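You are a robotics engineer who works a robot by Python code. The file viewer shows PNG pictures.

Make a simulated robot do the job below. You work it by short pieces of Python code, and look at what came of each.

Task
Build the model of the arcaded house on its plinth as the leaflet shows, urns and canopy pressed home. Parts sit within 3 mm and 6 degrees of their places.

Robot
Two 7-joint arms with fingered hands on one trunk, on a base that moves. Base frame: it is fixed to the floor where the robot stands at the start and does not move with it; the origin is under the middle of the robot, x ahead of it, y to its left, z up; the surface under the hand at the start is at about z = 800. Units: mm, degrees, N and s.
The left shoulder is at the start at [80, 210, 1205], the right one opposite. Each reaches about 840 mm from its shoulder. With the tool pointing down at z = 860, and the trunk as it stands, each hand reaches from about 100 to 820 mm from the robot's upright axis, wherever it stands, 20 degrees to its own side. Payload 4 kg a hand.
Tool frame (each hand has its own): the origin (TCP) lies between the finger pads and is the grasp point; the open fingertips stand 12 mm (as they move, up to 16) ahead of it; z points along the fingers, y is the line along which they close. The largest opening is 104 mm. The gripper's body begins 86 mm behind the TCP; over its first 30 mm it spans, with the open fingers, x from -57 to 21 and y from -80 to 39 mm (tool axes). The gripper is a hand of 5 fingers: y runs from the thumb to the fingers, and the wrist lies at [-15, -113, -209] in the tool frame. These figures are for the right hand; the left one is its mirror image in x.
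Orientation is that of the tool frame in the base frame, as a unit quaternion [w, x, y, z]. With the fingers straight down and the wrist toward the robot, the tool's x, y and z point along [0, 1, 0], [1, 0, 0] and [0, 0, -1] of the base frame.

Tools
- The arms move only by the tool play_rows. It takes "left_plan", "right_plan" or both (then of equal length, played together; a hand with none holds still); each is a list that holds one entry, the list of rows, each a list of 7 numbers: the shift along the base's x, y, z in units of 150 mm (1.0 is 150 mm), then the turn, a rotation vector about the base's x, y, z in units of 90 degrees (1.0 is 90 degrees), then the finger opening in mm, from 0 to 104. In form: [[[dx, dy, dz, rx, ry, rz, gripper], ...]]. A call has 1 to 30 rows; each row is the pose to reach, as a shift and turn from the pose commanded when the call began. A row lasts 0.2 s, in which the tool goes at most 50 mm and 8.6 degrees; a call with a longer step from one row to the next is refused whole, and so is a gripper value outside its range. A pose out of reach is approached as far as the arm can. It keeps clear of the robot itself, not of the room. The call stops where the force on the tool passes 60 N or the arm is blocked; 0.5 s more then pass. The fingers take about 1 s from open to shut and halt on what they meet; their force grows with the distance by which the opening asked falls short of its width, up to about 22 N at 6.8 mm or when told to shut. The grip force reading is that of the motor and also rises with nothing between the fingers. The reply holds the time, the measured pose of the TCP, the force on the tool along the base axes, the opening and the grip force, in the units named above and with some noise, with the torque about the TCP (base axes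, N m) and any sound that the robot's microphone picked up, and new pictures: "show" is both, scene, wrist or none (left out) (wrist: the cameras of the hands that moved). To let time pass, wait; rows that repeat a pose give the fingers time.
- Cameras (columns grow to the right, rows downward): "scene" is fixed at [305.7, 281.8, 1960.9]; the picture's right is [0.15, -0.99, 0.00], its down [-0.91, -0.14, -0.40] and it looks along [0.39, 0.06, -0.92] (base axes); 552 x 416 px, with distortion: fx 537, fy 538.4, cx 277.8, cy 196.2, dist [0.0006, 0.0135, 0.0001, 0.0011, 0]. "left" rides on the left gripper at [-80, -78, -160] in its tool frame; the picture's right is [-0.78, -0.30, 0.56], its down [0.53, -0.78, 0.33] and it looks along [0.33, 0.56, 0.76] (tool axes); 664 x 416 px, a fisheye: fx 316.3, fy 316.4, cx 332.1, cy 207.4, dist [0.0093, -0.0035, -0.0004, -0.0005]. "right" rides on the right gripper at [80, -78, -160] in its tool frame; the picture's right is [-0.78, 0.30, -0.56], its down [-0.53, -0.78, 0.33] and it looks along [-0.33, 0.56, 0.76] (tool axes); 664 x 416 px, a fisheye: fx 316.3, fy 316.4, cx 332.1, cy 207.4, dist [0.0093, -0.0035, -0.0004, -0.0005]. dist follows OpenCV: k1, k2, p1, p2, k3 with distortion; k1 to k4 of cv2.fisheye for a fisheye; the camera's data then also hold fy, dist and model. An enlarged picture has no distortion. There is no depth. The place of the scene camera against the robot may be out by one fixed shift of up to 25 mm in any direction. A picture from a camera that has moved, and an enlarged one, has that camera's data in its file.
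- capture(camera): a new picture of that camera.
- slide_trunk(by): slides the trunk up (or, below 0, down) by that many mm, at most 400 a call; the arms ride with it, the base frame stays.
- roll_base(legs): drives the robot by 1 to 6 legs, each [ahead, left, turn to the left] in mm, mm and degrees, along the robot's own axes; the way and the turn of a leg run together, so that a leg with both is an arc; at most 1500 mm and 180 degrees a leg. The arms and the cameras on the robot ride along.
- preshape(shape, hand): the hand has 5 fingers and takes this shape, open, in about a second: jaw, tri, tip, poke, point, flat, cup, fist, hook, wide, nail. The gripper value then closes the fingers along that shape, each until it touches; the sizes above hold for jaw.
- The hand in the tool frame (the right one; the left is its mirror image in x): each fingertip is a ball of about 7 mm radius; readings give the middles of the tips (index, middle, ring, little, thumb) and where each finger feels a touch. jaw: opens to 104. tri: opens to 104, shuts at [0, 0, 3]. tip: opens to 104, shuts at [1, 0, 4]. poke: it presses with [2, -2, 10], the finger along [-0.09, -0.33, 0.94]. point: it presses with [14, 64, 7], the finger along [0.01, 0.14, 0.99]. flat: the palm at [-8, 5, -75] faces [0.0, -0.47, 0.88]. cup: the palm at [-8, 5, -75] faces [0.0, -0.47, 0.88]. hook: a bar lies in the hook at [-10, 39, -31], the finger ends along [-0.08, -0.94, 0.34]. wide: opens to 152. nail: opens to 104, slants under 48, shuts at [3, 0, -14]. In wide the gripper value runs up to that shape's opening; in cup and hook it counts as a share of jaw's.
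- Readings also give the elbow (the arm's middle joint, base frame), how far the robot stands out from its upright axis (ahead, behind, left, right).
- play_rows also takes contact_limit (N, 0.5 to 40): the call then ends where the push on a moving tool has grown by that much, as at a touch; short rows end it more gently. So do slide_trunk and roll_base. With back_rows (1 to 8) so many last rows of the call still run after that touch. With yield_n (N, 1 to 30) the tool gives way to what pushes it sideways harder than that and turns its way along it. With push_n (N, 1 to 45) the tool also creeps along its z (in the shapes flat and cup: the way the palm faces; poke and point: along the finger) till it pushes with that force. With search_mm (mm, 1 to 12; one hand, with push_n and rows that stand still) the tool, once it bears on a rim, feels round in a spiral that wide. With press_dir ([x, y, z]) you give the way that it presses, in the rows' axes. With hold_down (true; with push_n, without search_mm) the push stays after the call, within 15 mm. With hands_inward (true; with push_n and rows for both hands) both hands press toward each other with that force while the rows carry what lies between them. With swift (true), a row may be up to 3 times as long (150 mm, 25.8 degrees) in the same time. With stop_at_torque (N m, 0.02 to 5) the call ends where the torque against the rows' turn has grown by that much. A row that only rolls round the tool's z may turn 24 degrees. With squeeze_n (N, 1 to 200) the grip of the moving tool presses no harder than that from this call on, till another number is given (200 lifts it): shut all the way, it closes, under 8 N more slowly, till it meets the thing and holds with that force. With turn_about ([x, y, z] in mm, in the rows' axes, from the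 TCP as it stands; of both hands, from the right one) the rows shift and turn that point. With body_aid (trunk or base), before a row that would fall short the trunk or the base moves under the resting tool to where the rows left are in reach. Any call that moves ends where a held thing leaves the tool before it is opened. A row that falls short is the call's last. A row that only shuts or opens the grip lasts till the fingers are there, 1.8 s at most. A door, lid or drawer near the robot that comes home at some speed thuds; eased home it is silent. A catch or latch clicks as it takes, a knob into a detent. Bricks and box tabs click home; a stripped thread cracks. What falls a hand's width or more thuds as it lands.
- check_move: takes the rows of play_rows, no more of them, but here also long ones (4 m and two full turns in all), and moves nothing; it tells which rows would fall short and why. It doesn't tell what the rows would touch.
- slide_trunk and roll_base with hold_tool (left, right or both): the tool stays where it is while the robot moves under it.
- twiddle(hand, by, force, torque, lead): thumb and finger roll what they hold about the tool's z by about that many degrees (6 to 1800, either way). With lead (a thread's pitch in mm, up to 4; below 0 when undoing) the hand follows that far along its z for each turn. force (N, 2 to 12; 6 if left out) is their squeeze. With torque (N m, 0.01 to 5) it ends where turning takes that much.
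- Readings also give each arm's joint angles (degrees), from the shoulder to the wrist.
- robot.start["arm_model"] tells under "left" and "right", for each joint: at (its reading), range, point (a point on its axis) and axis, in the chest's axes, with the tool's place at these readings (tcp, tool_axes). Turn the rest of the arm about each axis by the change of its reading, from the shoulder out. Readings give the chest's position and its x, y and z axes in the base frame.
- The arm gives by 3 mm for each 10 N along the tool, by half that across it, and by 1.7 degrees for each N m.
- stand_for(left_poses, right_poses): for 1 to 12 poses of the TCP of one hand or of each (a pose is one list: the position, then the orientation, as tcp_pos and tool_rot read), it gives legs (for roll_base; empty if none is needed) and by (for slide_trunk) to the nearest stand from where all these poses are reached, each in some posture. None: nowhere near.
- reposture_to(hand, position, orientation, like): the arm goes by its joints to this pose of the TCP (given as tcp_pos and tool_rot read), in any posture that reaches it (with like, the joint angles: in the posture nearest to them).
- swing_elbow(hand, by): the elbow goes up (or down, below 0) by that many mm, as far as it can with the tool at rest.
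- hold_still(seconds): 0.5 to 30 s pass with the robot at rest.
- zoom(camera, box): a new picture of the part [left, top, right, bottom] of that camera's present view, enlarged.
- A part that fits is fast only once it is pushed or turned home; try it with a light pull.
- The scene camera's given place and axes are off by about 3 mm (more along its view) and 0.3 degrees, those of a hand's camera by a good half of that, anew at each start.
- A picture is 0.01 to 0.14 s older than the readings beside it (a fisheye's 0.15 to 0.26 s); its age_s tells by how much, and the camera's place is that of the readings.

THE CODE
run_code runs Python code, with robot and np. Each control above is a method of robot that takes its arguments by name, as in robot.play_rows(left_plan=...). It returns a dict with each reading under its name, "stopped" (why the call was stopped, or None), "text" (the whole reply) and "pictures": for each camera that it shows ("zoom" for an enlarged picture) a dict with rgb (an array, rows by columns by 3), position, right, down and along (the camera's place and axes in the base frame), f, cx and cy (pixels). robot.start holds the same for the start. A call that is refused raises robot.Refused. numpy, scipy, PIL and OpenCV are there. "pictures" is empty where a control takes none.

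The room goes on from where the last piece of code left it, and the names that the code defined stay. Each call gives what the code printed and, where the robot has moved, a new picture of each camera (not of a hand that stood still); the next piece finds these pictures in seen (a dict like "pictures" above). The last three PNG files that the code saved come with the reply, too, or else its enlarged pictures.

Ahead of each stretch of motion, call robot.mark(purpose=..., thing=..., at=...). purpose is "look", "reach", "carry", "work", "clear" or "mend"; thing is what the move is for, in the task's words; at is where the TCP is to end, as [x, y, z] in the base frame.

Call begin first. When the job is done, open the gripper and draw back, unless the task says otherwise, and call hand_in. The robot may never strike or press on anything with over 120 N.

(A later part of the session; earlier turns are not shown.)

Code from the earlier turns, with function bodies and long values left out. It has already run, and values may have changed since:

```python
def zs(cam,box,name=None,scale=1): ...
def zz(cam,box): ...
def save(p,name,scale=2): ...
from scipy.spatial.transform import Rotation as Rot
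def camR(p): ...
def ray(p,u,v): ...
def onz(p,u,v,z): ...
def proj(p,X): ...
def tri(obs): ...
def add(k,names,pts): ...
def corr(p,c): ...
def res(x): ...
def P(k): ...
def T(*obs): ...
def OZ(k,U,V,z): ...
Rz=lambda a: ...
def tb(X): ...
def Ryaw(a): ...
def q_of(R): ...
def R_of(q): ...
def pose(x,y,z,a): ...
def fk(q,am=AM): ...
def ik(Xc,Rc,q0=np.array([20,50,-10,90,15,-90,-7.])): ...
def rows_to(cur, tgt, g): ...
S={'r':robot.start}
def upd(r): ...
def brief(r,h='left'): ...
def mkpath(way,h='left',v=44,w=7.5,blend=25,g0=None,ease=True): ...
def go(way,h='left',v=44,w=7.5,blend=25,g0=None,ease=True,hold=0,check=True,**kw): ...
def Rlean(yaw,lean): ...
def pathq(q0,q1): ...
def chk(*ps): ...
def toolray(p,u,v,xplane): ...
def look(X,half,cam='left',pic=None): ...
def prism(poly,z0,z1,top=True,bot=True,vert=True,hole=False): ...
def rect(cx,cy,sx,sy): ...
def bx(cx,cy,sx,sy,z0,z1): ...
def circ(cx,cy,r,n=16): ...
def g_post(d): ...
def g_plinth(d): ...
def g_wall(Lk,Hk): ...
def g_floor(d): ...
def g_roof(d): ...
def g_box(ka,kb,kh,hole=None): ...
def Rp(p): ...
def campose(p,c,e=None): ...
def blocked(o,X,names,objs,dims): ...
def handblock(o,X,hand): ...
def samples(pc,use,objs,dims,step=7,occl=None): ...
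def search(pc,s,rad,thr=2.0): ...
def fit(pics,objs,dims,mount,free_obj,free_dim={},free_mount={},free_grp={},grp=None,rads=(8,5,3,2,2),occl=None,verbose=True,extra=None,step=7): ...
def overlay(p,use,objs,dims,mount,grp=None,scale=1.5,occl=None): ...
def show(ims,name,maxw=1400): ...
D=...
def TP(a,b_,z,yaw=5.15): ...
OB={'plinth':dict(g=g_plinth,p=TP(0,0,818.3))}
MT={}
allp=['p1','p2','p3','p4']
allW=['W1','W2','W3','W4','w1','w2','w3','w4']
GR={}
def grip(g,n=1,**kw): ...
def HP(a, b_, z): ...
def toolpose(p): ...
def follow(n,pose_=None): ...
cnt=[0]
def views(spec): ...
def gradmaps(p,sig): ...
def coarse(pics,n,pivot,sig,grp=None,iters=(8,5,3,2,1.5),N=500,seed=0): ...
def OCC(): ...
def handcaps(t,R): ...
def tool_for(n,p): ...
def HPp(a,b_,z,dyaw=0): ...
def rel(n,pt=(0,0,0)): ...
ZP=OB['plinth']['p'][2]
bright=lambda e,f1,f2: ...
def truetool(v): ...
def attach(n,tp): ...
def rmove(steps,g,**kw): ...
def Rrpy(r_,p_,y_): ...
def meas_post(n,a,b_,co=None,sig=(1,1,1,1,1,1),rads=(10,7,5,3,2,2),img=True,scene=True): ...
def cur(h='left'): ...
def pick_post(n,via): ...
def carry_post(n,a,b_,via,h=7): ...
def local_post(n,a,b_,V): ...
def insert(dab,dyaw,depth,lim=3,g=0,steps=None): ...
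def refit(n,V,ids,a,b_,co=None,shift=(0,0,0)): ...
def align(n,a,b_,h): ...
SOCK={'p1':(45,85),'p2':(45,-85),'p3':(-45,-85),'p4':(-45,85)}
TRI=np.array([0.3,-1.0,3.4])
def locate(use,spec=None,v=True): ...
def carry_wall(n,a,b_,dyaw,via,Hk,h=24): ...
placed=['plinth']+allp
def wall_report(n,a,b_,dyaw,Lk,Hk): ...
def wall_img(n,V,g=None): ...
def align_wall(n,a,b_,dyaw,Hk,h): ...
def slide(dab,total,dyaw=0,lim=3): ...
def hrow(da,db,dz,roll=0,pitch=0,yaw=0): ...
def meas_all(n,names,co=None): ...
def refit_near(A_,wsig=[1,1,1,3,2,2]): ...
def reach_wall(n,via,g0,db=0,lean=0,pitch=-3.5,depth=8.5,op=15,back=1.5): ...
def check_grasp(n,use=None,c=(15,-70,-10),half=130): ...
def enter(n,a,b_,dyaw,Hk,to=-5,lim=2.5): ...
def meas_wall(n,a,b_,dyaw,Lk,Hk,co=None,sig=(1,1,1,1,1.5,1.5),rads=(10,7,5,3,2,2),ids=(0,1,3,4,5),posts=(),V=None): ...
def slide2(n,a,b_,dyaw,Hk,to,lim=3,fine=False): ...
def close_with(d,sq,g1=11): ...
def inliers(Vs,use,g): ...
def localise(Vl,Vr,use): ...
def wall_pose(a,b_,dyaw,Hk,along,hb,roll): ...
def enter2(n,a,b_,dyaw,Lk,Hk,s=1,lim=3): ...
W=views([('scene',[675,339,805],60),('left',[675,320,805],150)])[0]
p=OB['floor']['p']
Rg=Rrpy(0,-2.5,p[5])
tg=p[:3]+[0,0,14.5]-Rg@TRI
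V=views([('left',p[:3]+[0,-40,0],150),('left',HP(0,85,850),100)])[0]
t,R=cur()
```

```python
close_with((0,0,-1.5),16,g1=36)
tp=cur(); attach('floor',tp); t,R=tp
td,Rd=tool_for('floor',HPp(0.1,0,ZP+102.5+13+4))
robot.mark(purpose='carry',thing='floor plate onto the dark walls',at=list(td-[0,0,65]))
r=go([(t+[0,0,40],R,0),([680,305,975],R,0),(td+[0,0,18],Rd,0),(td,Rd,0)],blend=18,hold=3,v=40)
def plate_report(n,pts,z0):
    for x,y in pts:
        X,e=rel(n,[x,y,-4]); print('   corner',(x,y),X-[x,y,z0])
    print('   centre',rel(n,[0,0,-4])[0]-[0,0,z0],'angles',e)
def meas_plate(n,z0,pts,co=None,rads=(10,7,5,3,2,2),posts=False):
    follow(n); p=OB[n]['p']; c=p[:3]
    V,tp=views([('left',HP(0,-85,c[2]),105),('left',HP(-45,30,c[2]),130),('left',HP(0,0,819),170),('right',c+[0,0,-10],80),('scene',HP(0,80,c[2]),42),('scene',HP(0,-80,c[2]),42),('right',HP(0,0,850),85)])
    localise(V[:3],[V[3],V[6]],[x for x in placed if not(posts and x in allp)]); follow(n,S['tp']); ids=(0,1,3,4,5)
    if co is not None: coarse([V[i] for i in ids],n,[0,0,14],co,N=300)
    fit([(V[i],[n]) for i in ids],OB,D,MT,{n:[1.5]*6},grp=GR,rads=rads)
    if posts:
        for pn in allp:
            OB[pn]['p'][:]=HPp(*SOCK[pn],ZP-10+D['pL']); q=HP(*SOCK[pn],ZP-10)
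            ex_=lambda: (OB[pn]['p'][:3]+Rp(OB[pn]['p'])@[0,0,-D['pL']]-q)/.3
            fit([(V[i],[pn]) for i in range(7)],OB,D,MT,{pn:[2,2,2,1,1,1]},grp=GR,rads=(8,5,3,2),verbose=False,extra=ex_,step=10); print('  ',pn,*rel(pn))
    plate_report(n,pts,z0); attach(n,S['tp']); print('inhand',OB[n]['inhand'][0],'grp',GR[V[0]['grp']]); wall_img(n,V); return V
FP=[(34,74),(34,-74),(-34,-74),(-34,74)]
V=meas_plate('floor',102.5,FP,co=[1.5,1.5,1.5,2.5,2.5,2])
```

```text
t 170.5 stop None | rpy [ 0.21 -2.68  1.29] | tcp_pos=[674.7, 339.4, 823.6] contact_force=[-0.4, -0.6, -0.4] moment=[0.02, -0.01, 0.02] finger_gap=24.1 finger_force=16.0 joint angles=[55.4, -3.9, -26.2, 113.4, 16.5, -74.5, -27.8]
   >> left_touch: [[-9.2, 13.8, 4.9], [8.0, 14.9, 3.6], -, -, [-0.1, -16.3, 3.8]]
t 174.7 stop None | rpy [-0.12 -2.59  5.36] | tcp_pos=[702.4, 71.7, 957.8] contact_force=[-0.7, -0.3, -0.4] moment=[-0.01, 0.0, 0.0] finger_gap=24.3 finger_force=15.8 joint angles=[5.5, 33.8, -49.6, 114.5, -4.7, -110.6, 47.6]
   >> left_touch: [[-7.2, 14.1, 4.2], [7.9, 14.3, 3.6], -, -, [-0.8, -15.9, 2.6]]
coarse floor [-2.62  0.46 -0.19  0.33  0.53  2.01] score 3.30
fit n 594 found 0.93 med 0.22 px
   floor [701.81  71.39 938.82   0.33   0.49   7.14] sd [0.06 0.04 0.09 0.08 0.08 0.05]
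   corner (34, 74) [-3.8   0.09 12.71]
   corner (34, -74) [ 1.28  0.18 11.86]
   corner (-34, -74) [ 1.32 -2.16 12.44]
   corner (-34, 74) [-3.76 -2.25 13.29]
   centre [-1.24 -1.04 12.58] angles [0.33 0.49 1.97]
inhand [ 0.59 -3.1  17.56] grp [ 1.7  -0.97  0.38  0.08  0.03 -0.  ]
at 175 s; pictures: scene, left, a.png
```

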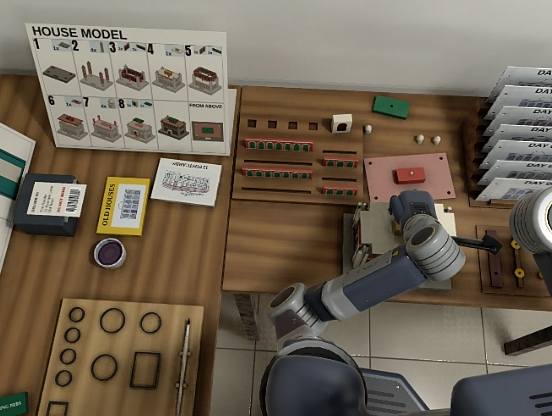

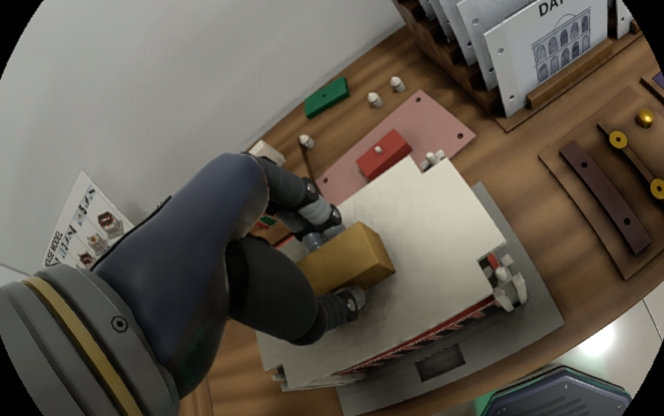

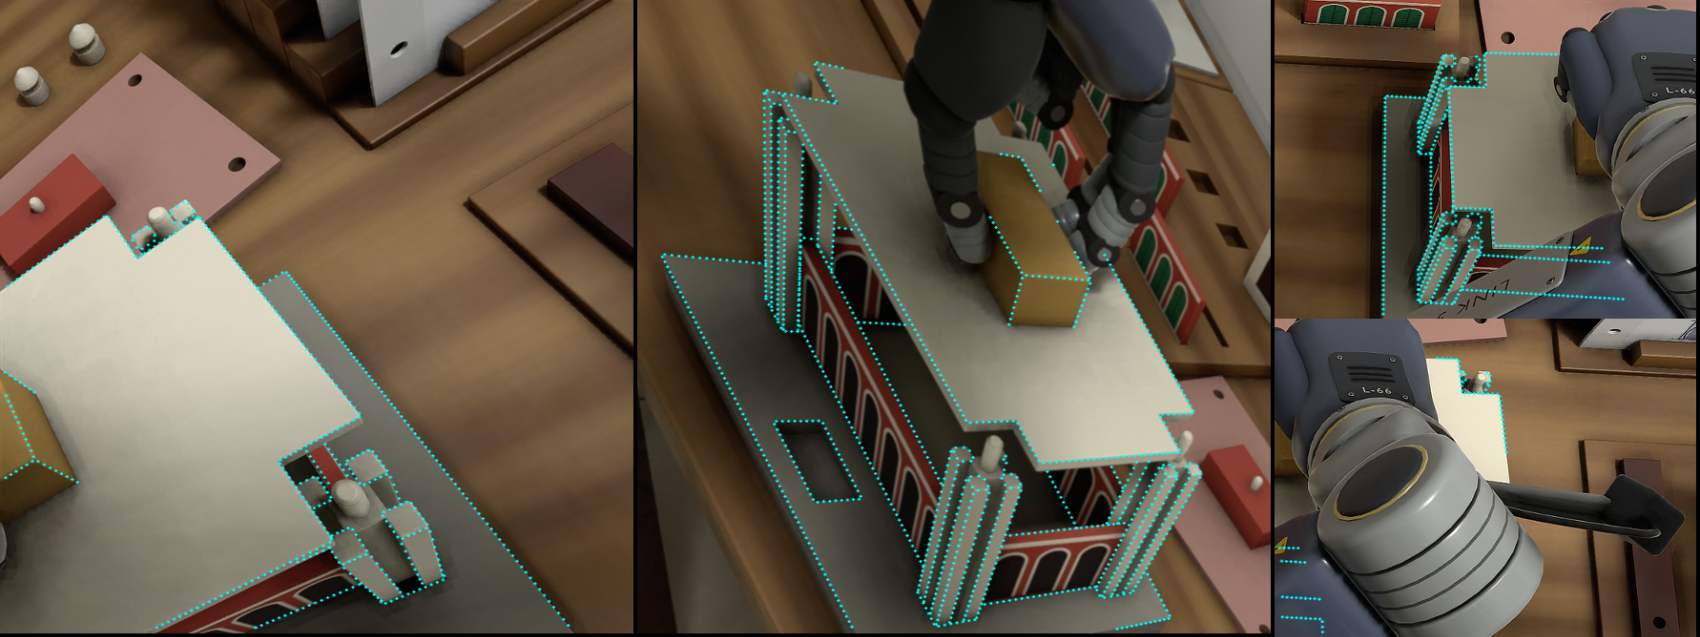

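```python
t,R=tool_for('floor',HPp(0.1,0,ZP+102.5+2.5+4))
r=go([(t,R,0)],v=8,w=2,hold=3)
V=meas_plate('floor',102.5,FP,rads=(6,4,2,2),posts=True)
```

```text
t 175.9 stop None | rpy [-0.25 -2.91  3.49] | tcp_pos=[704.1, 74.1, 948.0] contact_force=[0.1, -0.6, -0.7] moment=[0.01, 0.0, -0.01] finger_gap=23.8 finger_force=16.0 joint angles=[7.7, 31.2, -50.7, 115.0, -5.1, -107.1, 45.5]
   >> left_touch: [[-7.9, 14.0, 3.6], [7.5, 14.3, 2.9], -, -, [0.4, -15.7, 3.0]]
fit n 575 found 0.97 med 0.25 px
   floor [702.66  73.81 930.65   0.41  -0.44   3.86] sd [0.06 0.04 0.11 0.09 0.09 0.05]
   p1 [ 45.45  85.32 102.4 ] [-0.08  0.2  -0.03]
   p2 [ 45.67 -85.22 102.36] [0.01 0.24 0.31]
   p3 [-44.78 -84.89 102.42] [-0.04  0.08  0.45]
   p4 [-44.94  85.31 102.47] [-0.09  0.11  0.43]
   corner (34, 74) [1.57 0.5  5.21]
   corner (34, -74) [-1.81  0.54  4.14]
   corner (-34, -74) [-1.79  2.1   3.61]
   corner (-34, 74) [1.59 2.06 4.68]
   centre [-0.11  1.3   4.41] angles [ 0.41 -0.44 -1.31]
inhand [ 1.1 -3.  17.7] grp [ 0.39 -1.7  -0.12  0.05  0.02 -0.01]
at 176 s; pictures: scene, left, a.png
```

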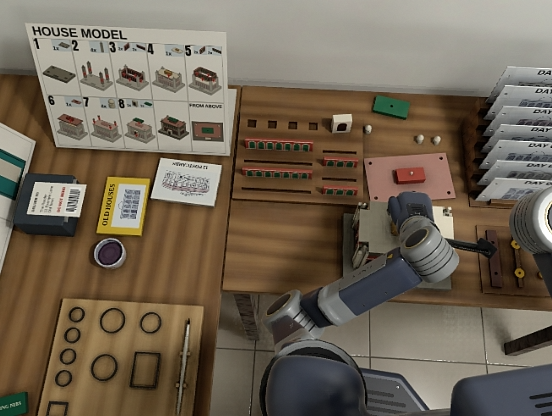

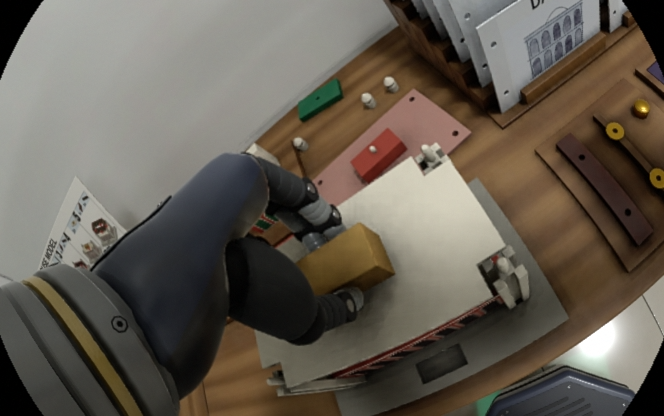

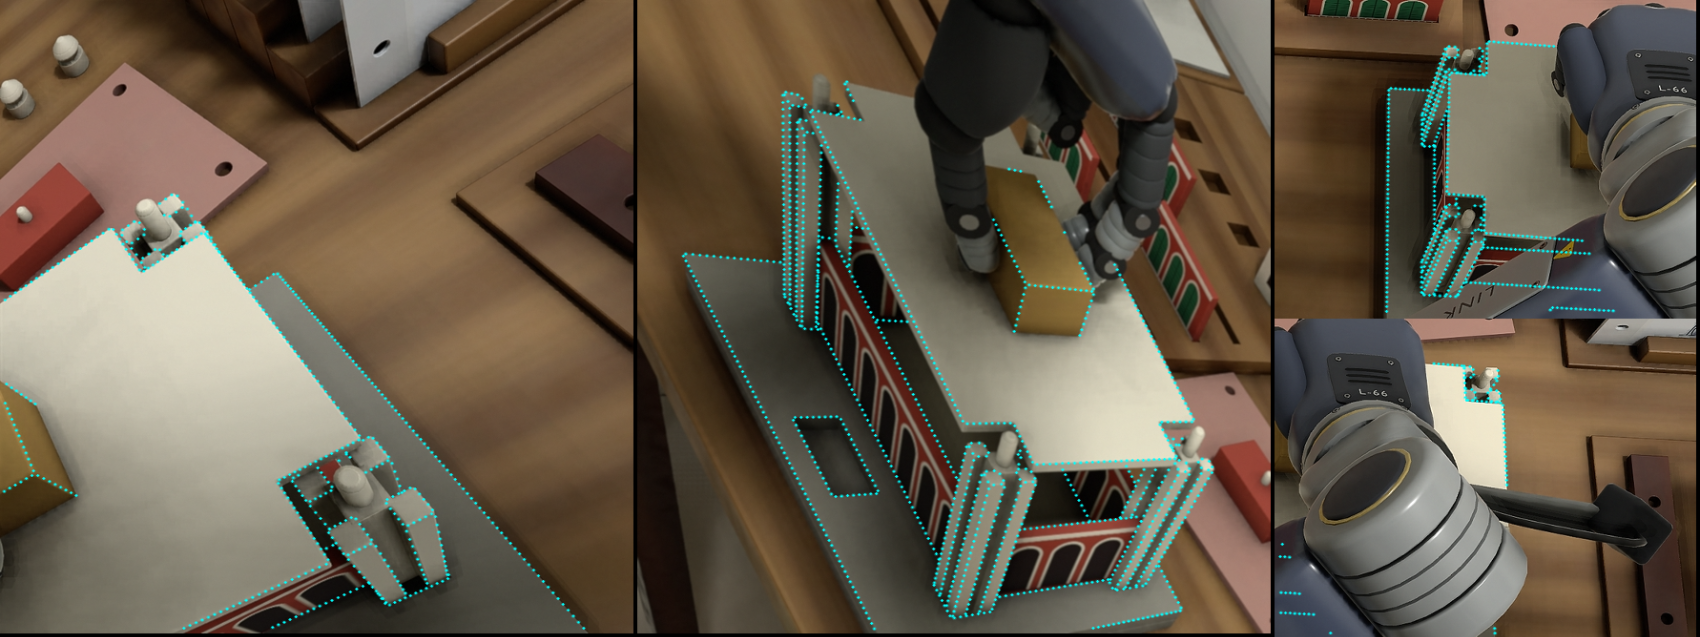

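```python
def gentle(n,target,nrows=4,hold=3,**kw):
    t0,R0_=cur(); t,R=tool_for(n,target); d=np.r_[t-t0,Rot.from_matrix(R@R0_.T).as_rotvec(degrees=True)]; print('corr',d)
    fs=(1-np.cos(np.pi*np.arange(1,nrows+1)/nrows))/2
    return rmove([list(d*f) for f in list(fs)+[1]*hold],0,**kw)
gentle('floor',HPp(0.35,0.1,ZP+102.5+2+4))
V=meas_plate('floor',102.5,FP,rads=(6,4,2,2))
```

```text
corr [ 0.74 -0.93 -2.42 -0.45  0.41  1.31]
t 177.4 stop None | rpy [-0.61 -2.89  4.88] | tcp_pos=[704.4, 73.3, 946.0] contact_force=[-0.8, -0.3, -1.6] moment=[-0.03, 0.01, 0.01] finger_gap=23.8 finger_force=16.1 joint angles=[7.4, 30.9, -50.5, 114.5, -5.8, -107.0, 46.8]
   >> left_touch: [[-8.1, 14.0, 5.0], [7.6, 14.0, 3.1], -, -, [-0.3, -15.7, 3.2]]
fit n 573 found 0.95 med 0.26 px
   floor [703.45  73.54 927.71  -0.07  -0.22   5.04] sd [0.06 0.04 0.1  0.08 0.09 0.05]
   corner (34, 74) [0.8  0.86 1.51]
   corner (34, -74) [0.45 0.86 1.68]
   corner (-34, -74) [0.45 1.02 1.43]
   corner (-34, 74) [0.8  1.02 1.25]
   centre [0.63 0.94 1.47] angles [-0.07 -0.22 -0.13]
inhand [ 1.23 -3.11 17.62] grp [-0.03 -0.35  0.42  0.03  0.06  0.01]
at 177 s; pictures: scene, a.png
```

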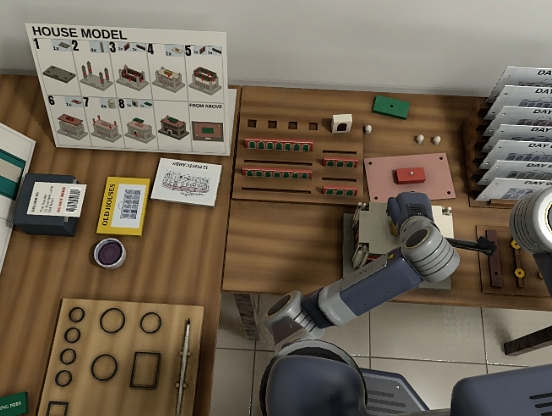

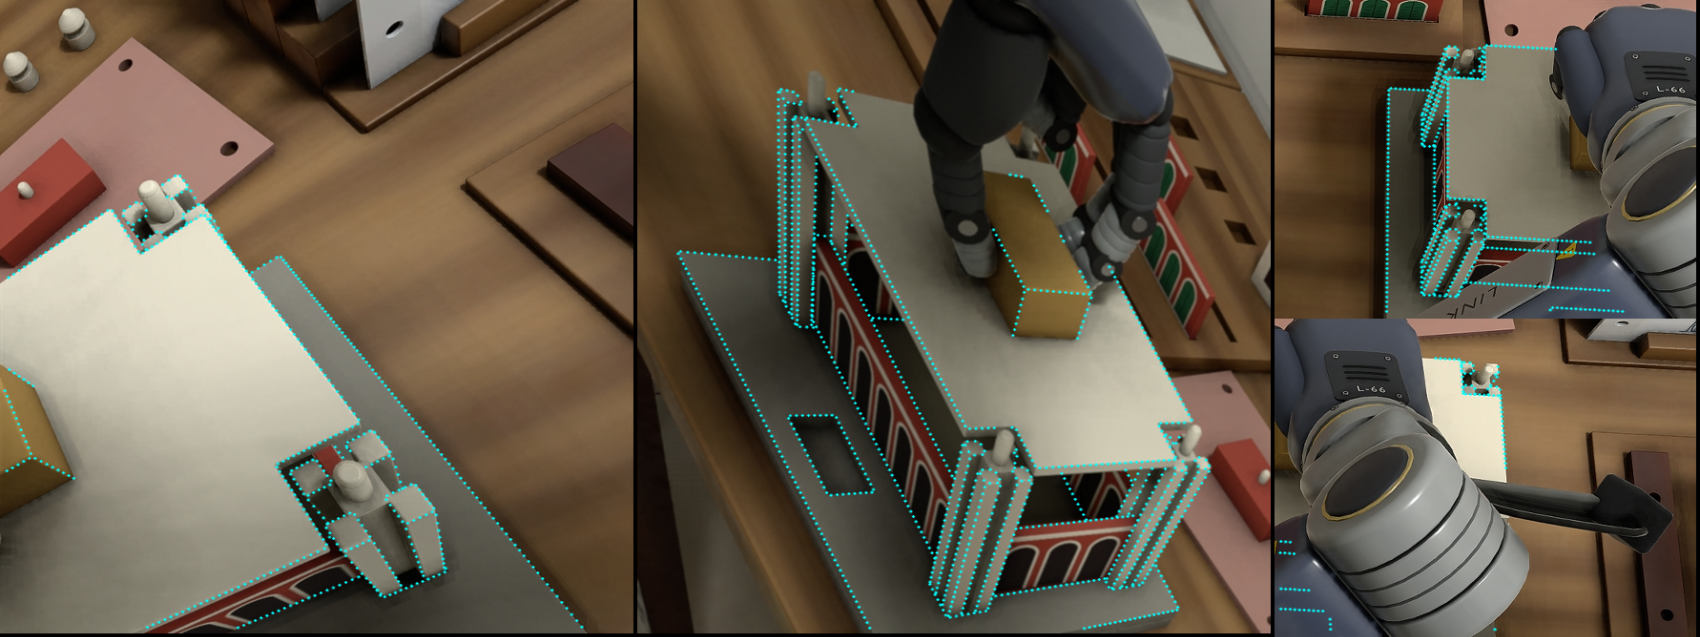

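```python
r=rmove([hrow(-.3,-.85,-z,0,.2,.1) for z in (0,.2,1,2.3,4,6,8.5,8.5,8.5)],0,contact_limit=2.5)
V=meas_plate('floor',102.5,FP,co=[.5,.5,.7,1.5,1.5,1],rads=(6,4,2,2),posts=True)
```

```text
t 179.4 stop None | rpy [-0.74 -2.08  4.96] | tcp_pos=[703.8, 72.2, 936.6] contact_force=[-0.8, 0.3, -1.2] moment=[0.01, 0.01, -0.03] finger_gap=23.8 finger_force=16.3 joint angles=[7.5, 29.7, -50.8, 113.7, -6.2, -105.8, 46.9]
   >> left_touch: [[-8.1, 14.1, 4.1], [8.0, 14.3, 2.6], -, -, [-0.7, -15.7, 2.6]]
coarse floor [-0.21 -0.01 -0.08  0.08 -0.27  0.11] score 3.40
fit n 517 found 0.94 med 0.23 px
   floor [702.73  71.65 918.87  -0.11   0.27   5.01] sd [0.07 0.04 0.12 0.1  0.09 0.06]
   p1 [ 45.06  85.43 102.4 ] [-0.12 -0.   -0.06]
   p2 [ 45.62 -85.79 102.33] [0.31 0.22 0.37]
   p3 [-45.01 -85.32 102.44] [ 0.16 -0.05  0.08]
   p4 [-45.02  85.3  102.46] [-0.07  0.05  0.57]
   corner (34, 74) [-0.08 -0.99 -7.67]
   corner (34, -74) [-0.5  -0.99 -7.38]
   corner (-34, -74) [-0.5  -0.8  -7.06]
   corner (-34, 74) [-0.08 -0.8  -7.35]
   centre [-0.29 -0.89 -7.37] angles [-0.11  0.27 -0.16]
inhand [ 1.22 -3.01 17.69] grp [-0.13 -0.68  0.58  0.08  0.04  0.07]
at 179 s; pictures: scene, left, a.png
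```

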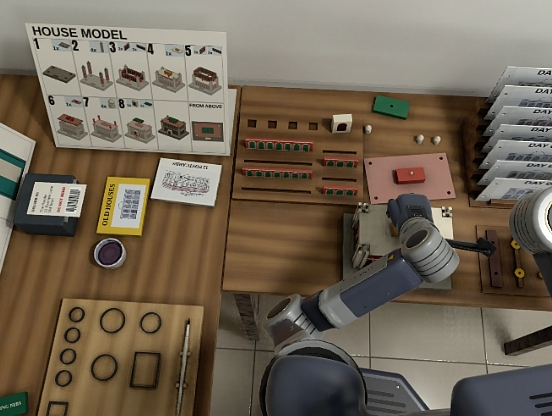

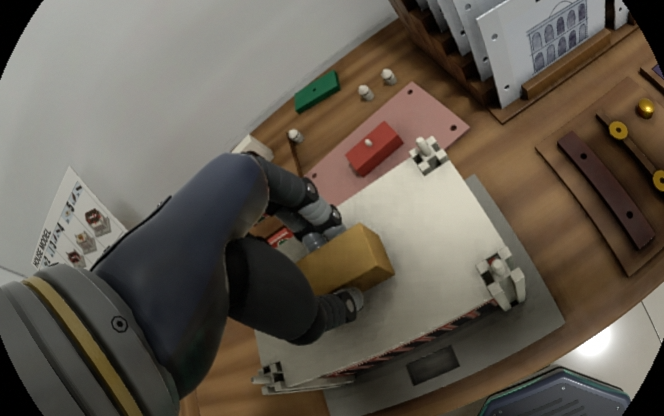

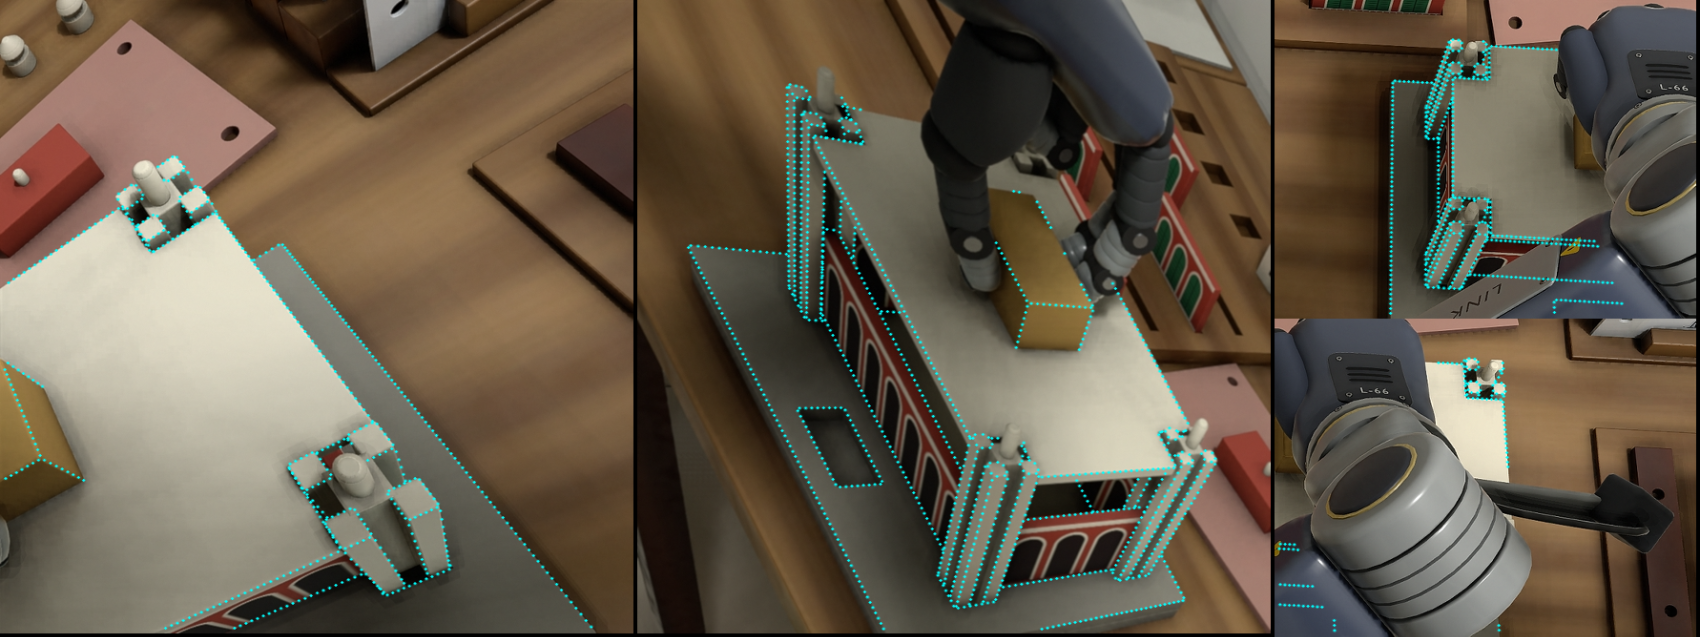

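```python
z0=cur()[0][2]
r=rmove([hrow(.3,.55,-z) for z in (1.5,4,8,13,18,23,28,33,37.5,41,43.5,45.5,47.5,49.5,51.5)],0,contact_limit=4); print(z0-r['left_tcp_pos'][2])
V=meas_plate('floor',50,FP,co=[.5,.5,1,1.5,1.5,1],rads=(6,4,2,2),posts=True)
```

```text
t 182.7 stop stopped in row 14 (left hand): the force on the tool changed by as much as was asked; the commanded pose now lies on the row's line, as far along as the tool got | rpy [-0.74 -2.08  5.12] | tcp_pos=[704.6, 72.5, 893.8] contact_force=[0.8, -0.1, 1.3] moment=[-0.03, -0.01, -0.01] finger_gap=23.7 finger_force=16.1 joint angles=[11.3, 21.6, -53.6, 111.1, -11.3, -96.7, 45.7]
   >> left_touch: [[-9.4, 14.0, 3.8], [7.7, 13.7, 2.9], -, -, [-0.4, -15.8, 2.8]]
42.875459366809196
coarse floor [-0.48 -0.12 -0.08  0.21 -0.61 -1.58] score 3.43
fit n 465 found 0.86 med 0.35 px
   floor [702.33  73.15 876.37   0.53  -0.76   3.5 ] sd [0.08 0.04 0.25 0.15 0.17 0.06]
   p1 [ 46.44  85.95 102.41] [-0.37  0.68 -0.62]
   p2 [ 46.31 -85.87 102.6 ] [0.38 0.62 0.71]
   p3 [-48.66 -85.07 102.56] [ 0.02 -1.89 -0.67]
   p4 [-45.11  87.8  102.45] [-1.34  0.04  0.23]
   corner (34, 74) [ 1.65 -0.34  3.76]
   corner (34, -74) [-2.65 -0.27  2.39]
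   corner (-34, -74) [-2.62  1.72  1.49]
   corner (-34, 74) [1.69 1.65 2.87]
   centre [-0.48  0.69  2.63] angles [ 0.53 -0.76 -1.67]
inhand [ 1.06 -3.9  16.89] grp [-0.12  0.19  1.09  0.05  0.03  0.02]
at 183 s; pictures: scene, left, a.png
```

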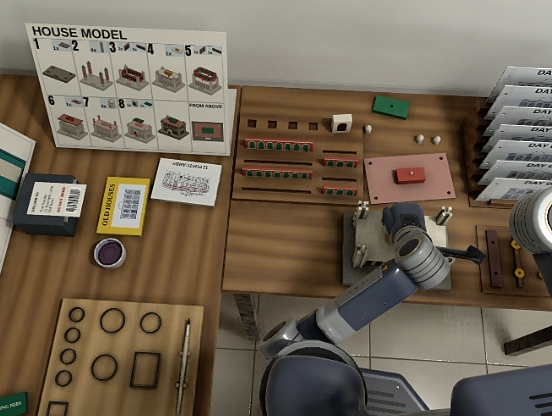

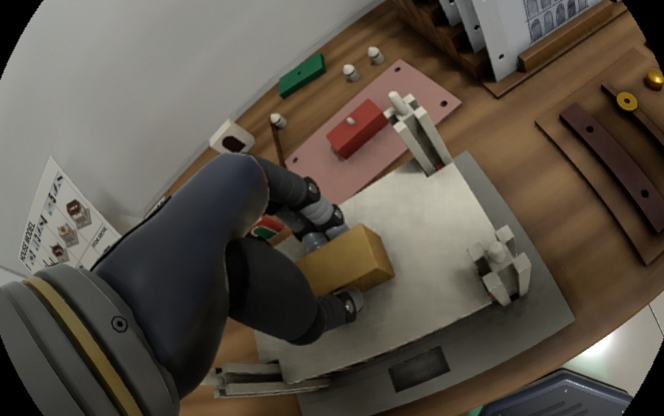

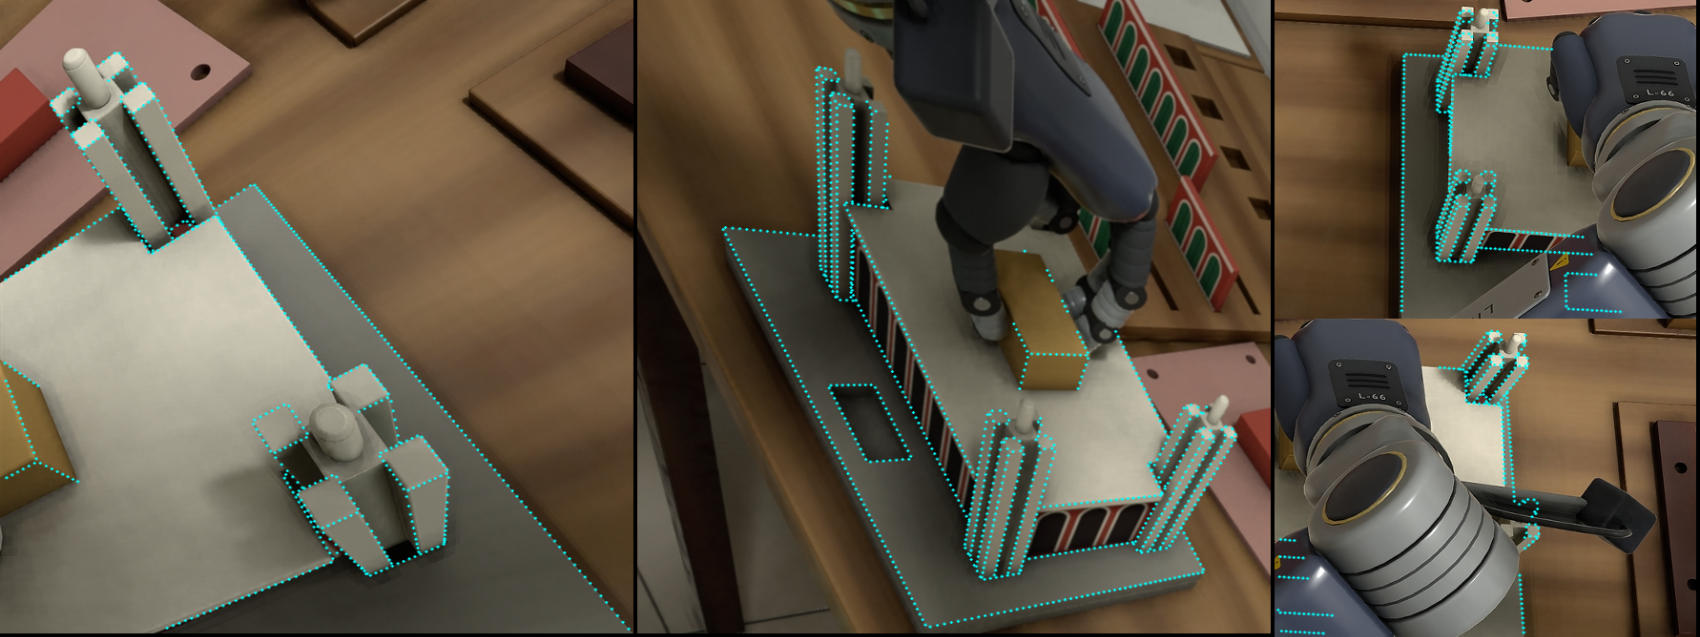

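```python
r=rmove([hrow(.6*f,-.6*f,.5*f,-.4*f,.6*f,1.7*f) for f in (.2,.55,.85,1,1)]+[hrow(.6,-.6,-z,-.4,.6,1.7) for z in (.5,1.5,2.5,3.5,4.5,5.5)],0,contact_limit=4)
V=meas_plate('floor',50,FP,co=[.5,.5,1,1.,1.,1],rads=(6,4,2,2),posts=True)
```

```text
t 185.1 stop stopped in row 9 (left hand): the force on the tool changed by as much as was asked; the commanded pose now lies on the row's line, as far along as the tool got | rpy [-1.15 -1.64  6.34] | tcp_pos=[705.0, 72.4, 893.2] contact_force=[0.6, 0.4, 0.1] moment=[0.02, -0.02, -0.03] finger_gap=22.9 finger_force=16.0 joint angles=[10.5, 22.0, -53.0, 110.7, -11.2, -97.5, 47.3]
   >> left_touch: [[-10.3, 14.4, 4.9], [8.2, 14.5, 3.7], -, -, [-0.7, -14.8, 2.4]]
coarse floor [ 0.18 -0.18 -0.24  0.03  0.03  0.28] score 3.57
fit n 469 found 0.89 med 0.53 px
   floor [702.24  72.1  876.17   0.29  -0.72   5.1 ] sd [0.07 0.05 0.17 0.12 0.15 0.07]
   p1 [ 45.19  85.41 102.4 ] [-0.1   0.06 -0.42]
   p2 [ 45.5  -85.15 102.4 ] [0.01 0.16 0.2 ]
   p3 [-45.03 -85.1  102.49] [ 0.02 -0.01 -0.37]
   p4 [-44.97  85.24 102.38] [-0.05  0.12  0.34]
   corner (34, 74) [-0.59 -0.41  3.23]
   corner (34, -74) [-0.76 -0.41  2.49]
   corner (-34, -74) [-0.75 -0.33  1.64]
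   corner (-34, 74) [-0.58 -0.33  2.37]
   centre [-0.67 -0.37  2.43] angles [ 0.29 -0.72 -0.07]
inhand [ 0.91 -3.83 17.04] grp [ 0.68 -0.12 -0.38  0.01  0.03  0.01]
at 185 s; pictures: scene, a.png
```

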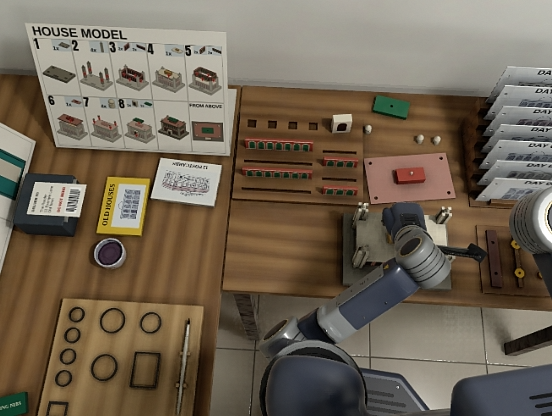

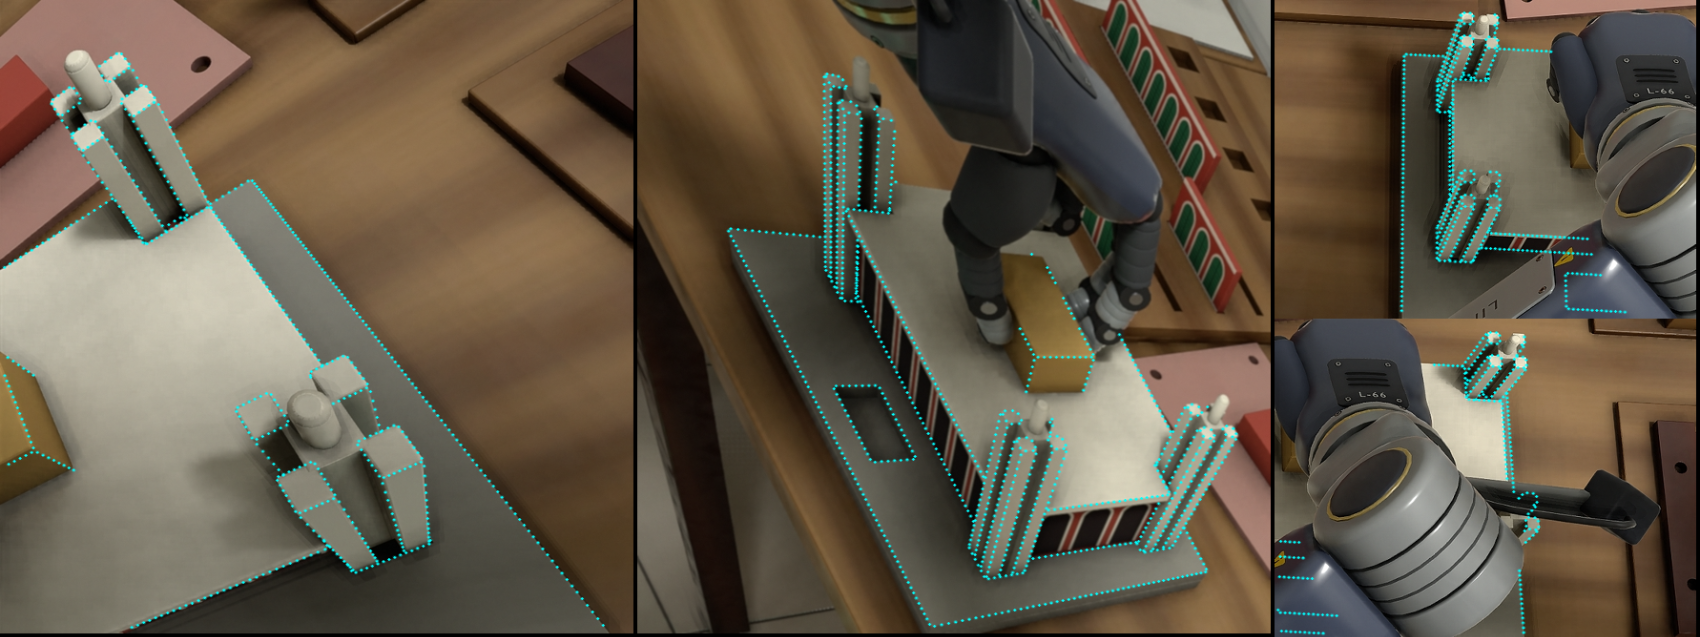

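```python
robot.mark(purpose='clear',thing='floor plate',at=[705,72,960])
r=grip(44)
OB['floor']['p'][:]=HPp(0,0,ZP+56); placed.append('floor')
for pn in allp: OB[pn]['p'][:]=HPp(*SOCK[pn],ZP-10+D['pL'])
t,R=cur()
r=reach_wall('W2',[(t+[0,0,68],R,44),([790,235,962],None,24)],44,pitch=-3,depth=10,op=19,back=0)
def check_grasp(n,c=(15,-70,-10),half=130):
    rem=[w for w in allW if w not in placed and w!=n]
    V=views([('left',OB[n]['p'][:3]+c,half),('left',HP(45,85,850),110)])[0]; localise(V,[],rem+placed+['porch','roof'])
    fit([(V[0],[n])],OB,D,MT,{n:[1.5,1,.3,0,0,.3]},grp=GR,rads=(8,4,2))
    t,R=cur(); X=Rz(-OB[n]['p'][5])@(t+R@TRI-OB[n]['p'][:3]); print('pinch rel. to wall top centre',X,'grp',GR[V[0]['grp']]); show([overlay(V[0],rem+[n],OB,D,MT,GR,scale=1)],'a.png'); return X
X=check_grasp('W2')
```

```text
t 186.6 stop None | rpy [-1.15 -1.64  6.34] | tcp_pos=[705.1, 72.4, 893.2] contact_force=[-0.5, -0.1, 0.1] moment=[0.01, 0.02, -0.02] finger_gap=44.2 finger_force=0.1 joint angles=[10.5, 22.0, -53.0, 110.7, -11.1, -97.5, 47.3]
   tips [-7.7, 28.6, 4.2] [-0.3, -31.3, 3.6]
t 190.4 stop None | rpy [ 0.19 -2.93  5.19] | tcp_pos=[834.4, 355.1, 842.9] contact_force=[0.2, 0.6, -0.5] moment=[-0.02, -0.01, -0.01] finger_gap=18.7 finger_force=0.0 joint angles=[41.1, 28.7, -33.1, 84.7, 16.5, -68.6, -0.9]
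fit n 48 found 1.00 med 0.20 px
   W2 [834.42 355.78 850.25   0.     0.     5.07] sd [0.23 0.16 0.3  0.17]
pinch rel. to wall top centre [  0.45  -0.33 -10.  ] grp [-0.88 -0.04 -0.88 -0.03 -0.    0.08]
at 190 s; pictures: scene, left, a.png
```

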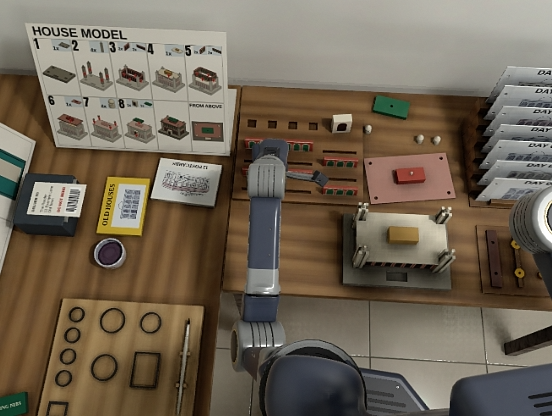

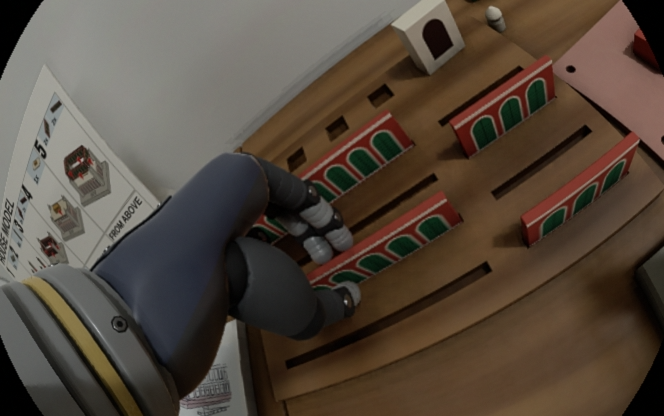

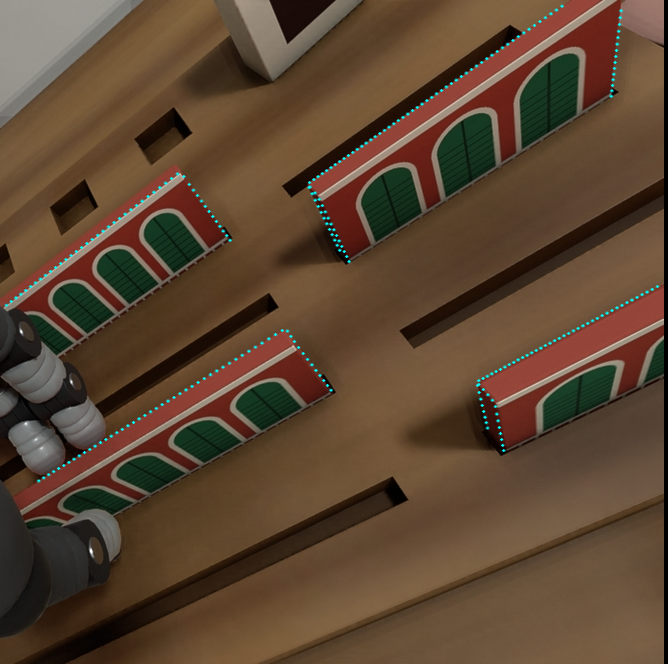

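```python
OB['W4']['p'][0]+=2.5
fit([(views([('left',OB['W4']['p'][:3]+[0,-50,-10],60)])[0][0]|{'grp':'left_%d'%(cnt[0]-1)},['W4']),(views([('scene',OB['W4']['p'][:3],45)])[0][0],['W4'])],OB,D,MT,{'W4':[2,1,.5,0,5,.5]},grp=GR,rads=(10,6,3,2)); print(rel('W4'))
close_with((0,0,0),14)
r=carry_wall('W2',45.3,0.1,0,[([825,315,970],.3),([795,220,990],.7)],'HG',h=22)
V=meas_wall('W2',45.3,0.1,0,'LL','HG',co=[1.5,1,1,1.5,3,2])
```

```text
fit n 145 found 1.00 med 0.09 px
   W4 [910.27 362.75 850.38   0.     0.18   5.15] sd [0.28 0.06 0.29 3.54 0.1 ]
(array([232.66, 270.33,  30.64]), array([-0.  ,  0.18, -0.02]))
t 192.9 stop None | rpy [ 0.19 -2.93  5.19] | tcp_pos=[834.4, 355.0, 842.9] contact_force=[0.6, -0.3, -0.5] moment=[0.0, -0.01, -0.01] finger_gap=1.0 finger_force=13.5 joint angles=[41.1, 28.7, -33.1, 84.7, 16.5, -68.6, -0.9]
   >> left_touch: [[-8.1, 2.1, 2.9], [9.1, 1.9, 4.1], -, -, [0.3, -3.9, 2.7]]
t 196.4 stop None | rpy [ 0.27 -3.01  5.35] | tcp_pos=[748.3, 75.8, 982.6] contact_force=[0.5, 0.0, -0.5] moment=[0.0, 0.01, -0.02] finger_gap=1.0 finger_force=14.0 joint angles=[4.9, 41.9, -44.8, 107.6, 1.0, -109.1, 45.4]
   >> left_touch: [[-7.9, 1.7, 3.6], [8.6, 3.0, 3.9], -, -, [-0.4, -3.7, 3.0]]
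coarse W2 [-0.4   0.64 -0.07 -0.67  1.18 -0.06] score 3.68
fit n 454 found 0.92 med 0.21 px
   W2 [747.19  77.55 990.56  -0.32   1.38   4.67] sd [0.11 0.05 0.16 0.09 0.06 0.06]
near-cam end (across,along,height) [-2.55  0.65 23.28] | other end [-1.16  0.64 22.39] | angles [-0.32  1.38 -0.51]
inhand [ 2.09 -1.05 -7.84] grp [-1.28  0.27 -0.75  0.12  0.01  0.15]
at 196 s; pictures: scene, left, a.png
```

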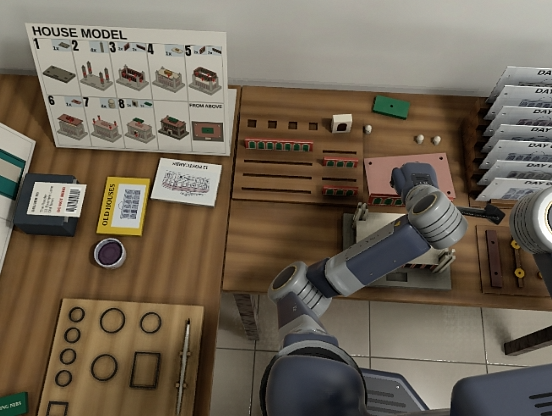

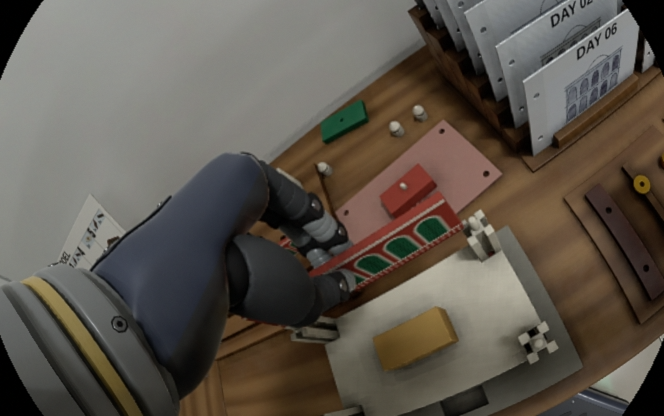

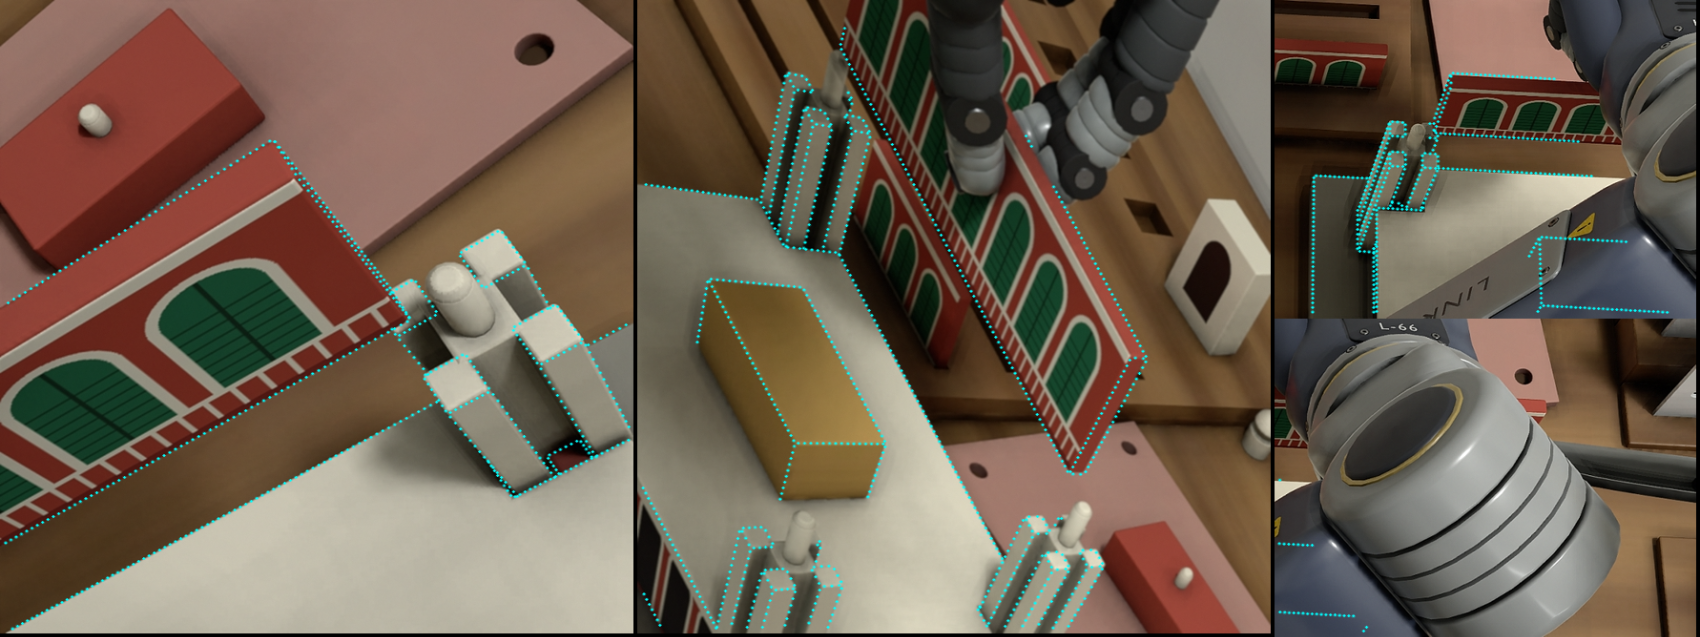

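```python
align_wall('W2',45.3,0.1,0,'HG',4)
V=meas_wall('W2',45.3,0.1,0,'LL','HG',rads=(6,4,3,2,2),posts=('p1','p2'))
```

```text
t 197.5 stop None | rpy [ 0.34 -4.48  5.75] | tcp_pos=[748.4, 75.4, 964.7] contact_force=[-0.4, 0.0, -0.3] moment=[0.01, 0.0, -0.04] finger_gap=1.0 finger_force=13.7 joint angles=[6.0, 38.2, -47.3, 107.8, -2.7, -105.4, 46.2]
   >> left_touch: [[-7.9, 2.1, 4.1], [9.4, 3.3, 3.8], -, -, [0.1, -2.5, 3.3]]
fit n 430 found 0.97 med 0.29 px
   W2 [746.75  77.69 972.17  -0.23  -0.12   5.5 ] sd [0.11 0.05 0.17 0.09 0.06 0.06]
coarse p1 [-0.04  0.01 -0.01 -0.35  0.25 -0.13] score 3.16
   p1 [ 45.43  85.34 102.6 ] [-0.1   0.14 -0.74]
coarse p2 [-0.03 -0.07 -0.01 -0.14  0.32  0.12] score 3.28
   p2 [ 45.6  -84.89 102.43] [-0.04  0.24 -0.11]
near-cam end (across,along,height) [-0.63  0.89  4.76] | other end [-1.54  0.88  4.11] | angles [-0.23 -0.12  0.33]
inhand [ 2.01 -1.52 -8.5 ] grp [-0.92 -0.66  0.44  0.09  0.08  0.12]
at 198 s; pictures: scene, left, a.png
```

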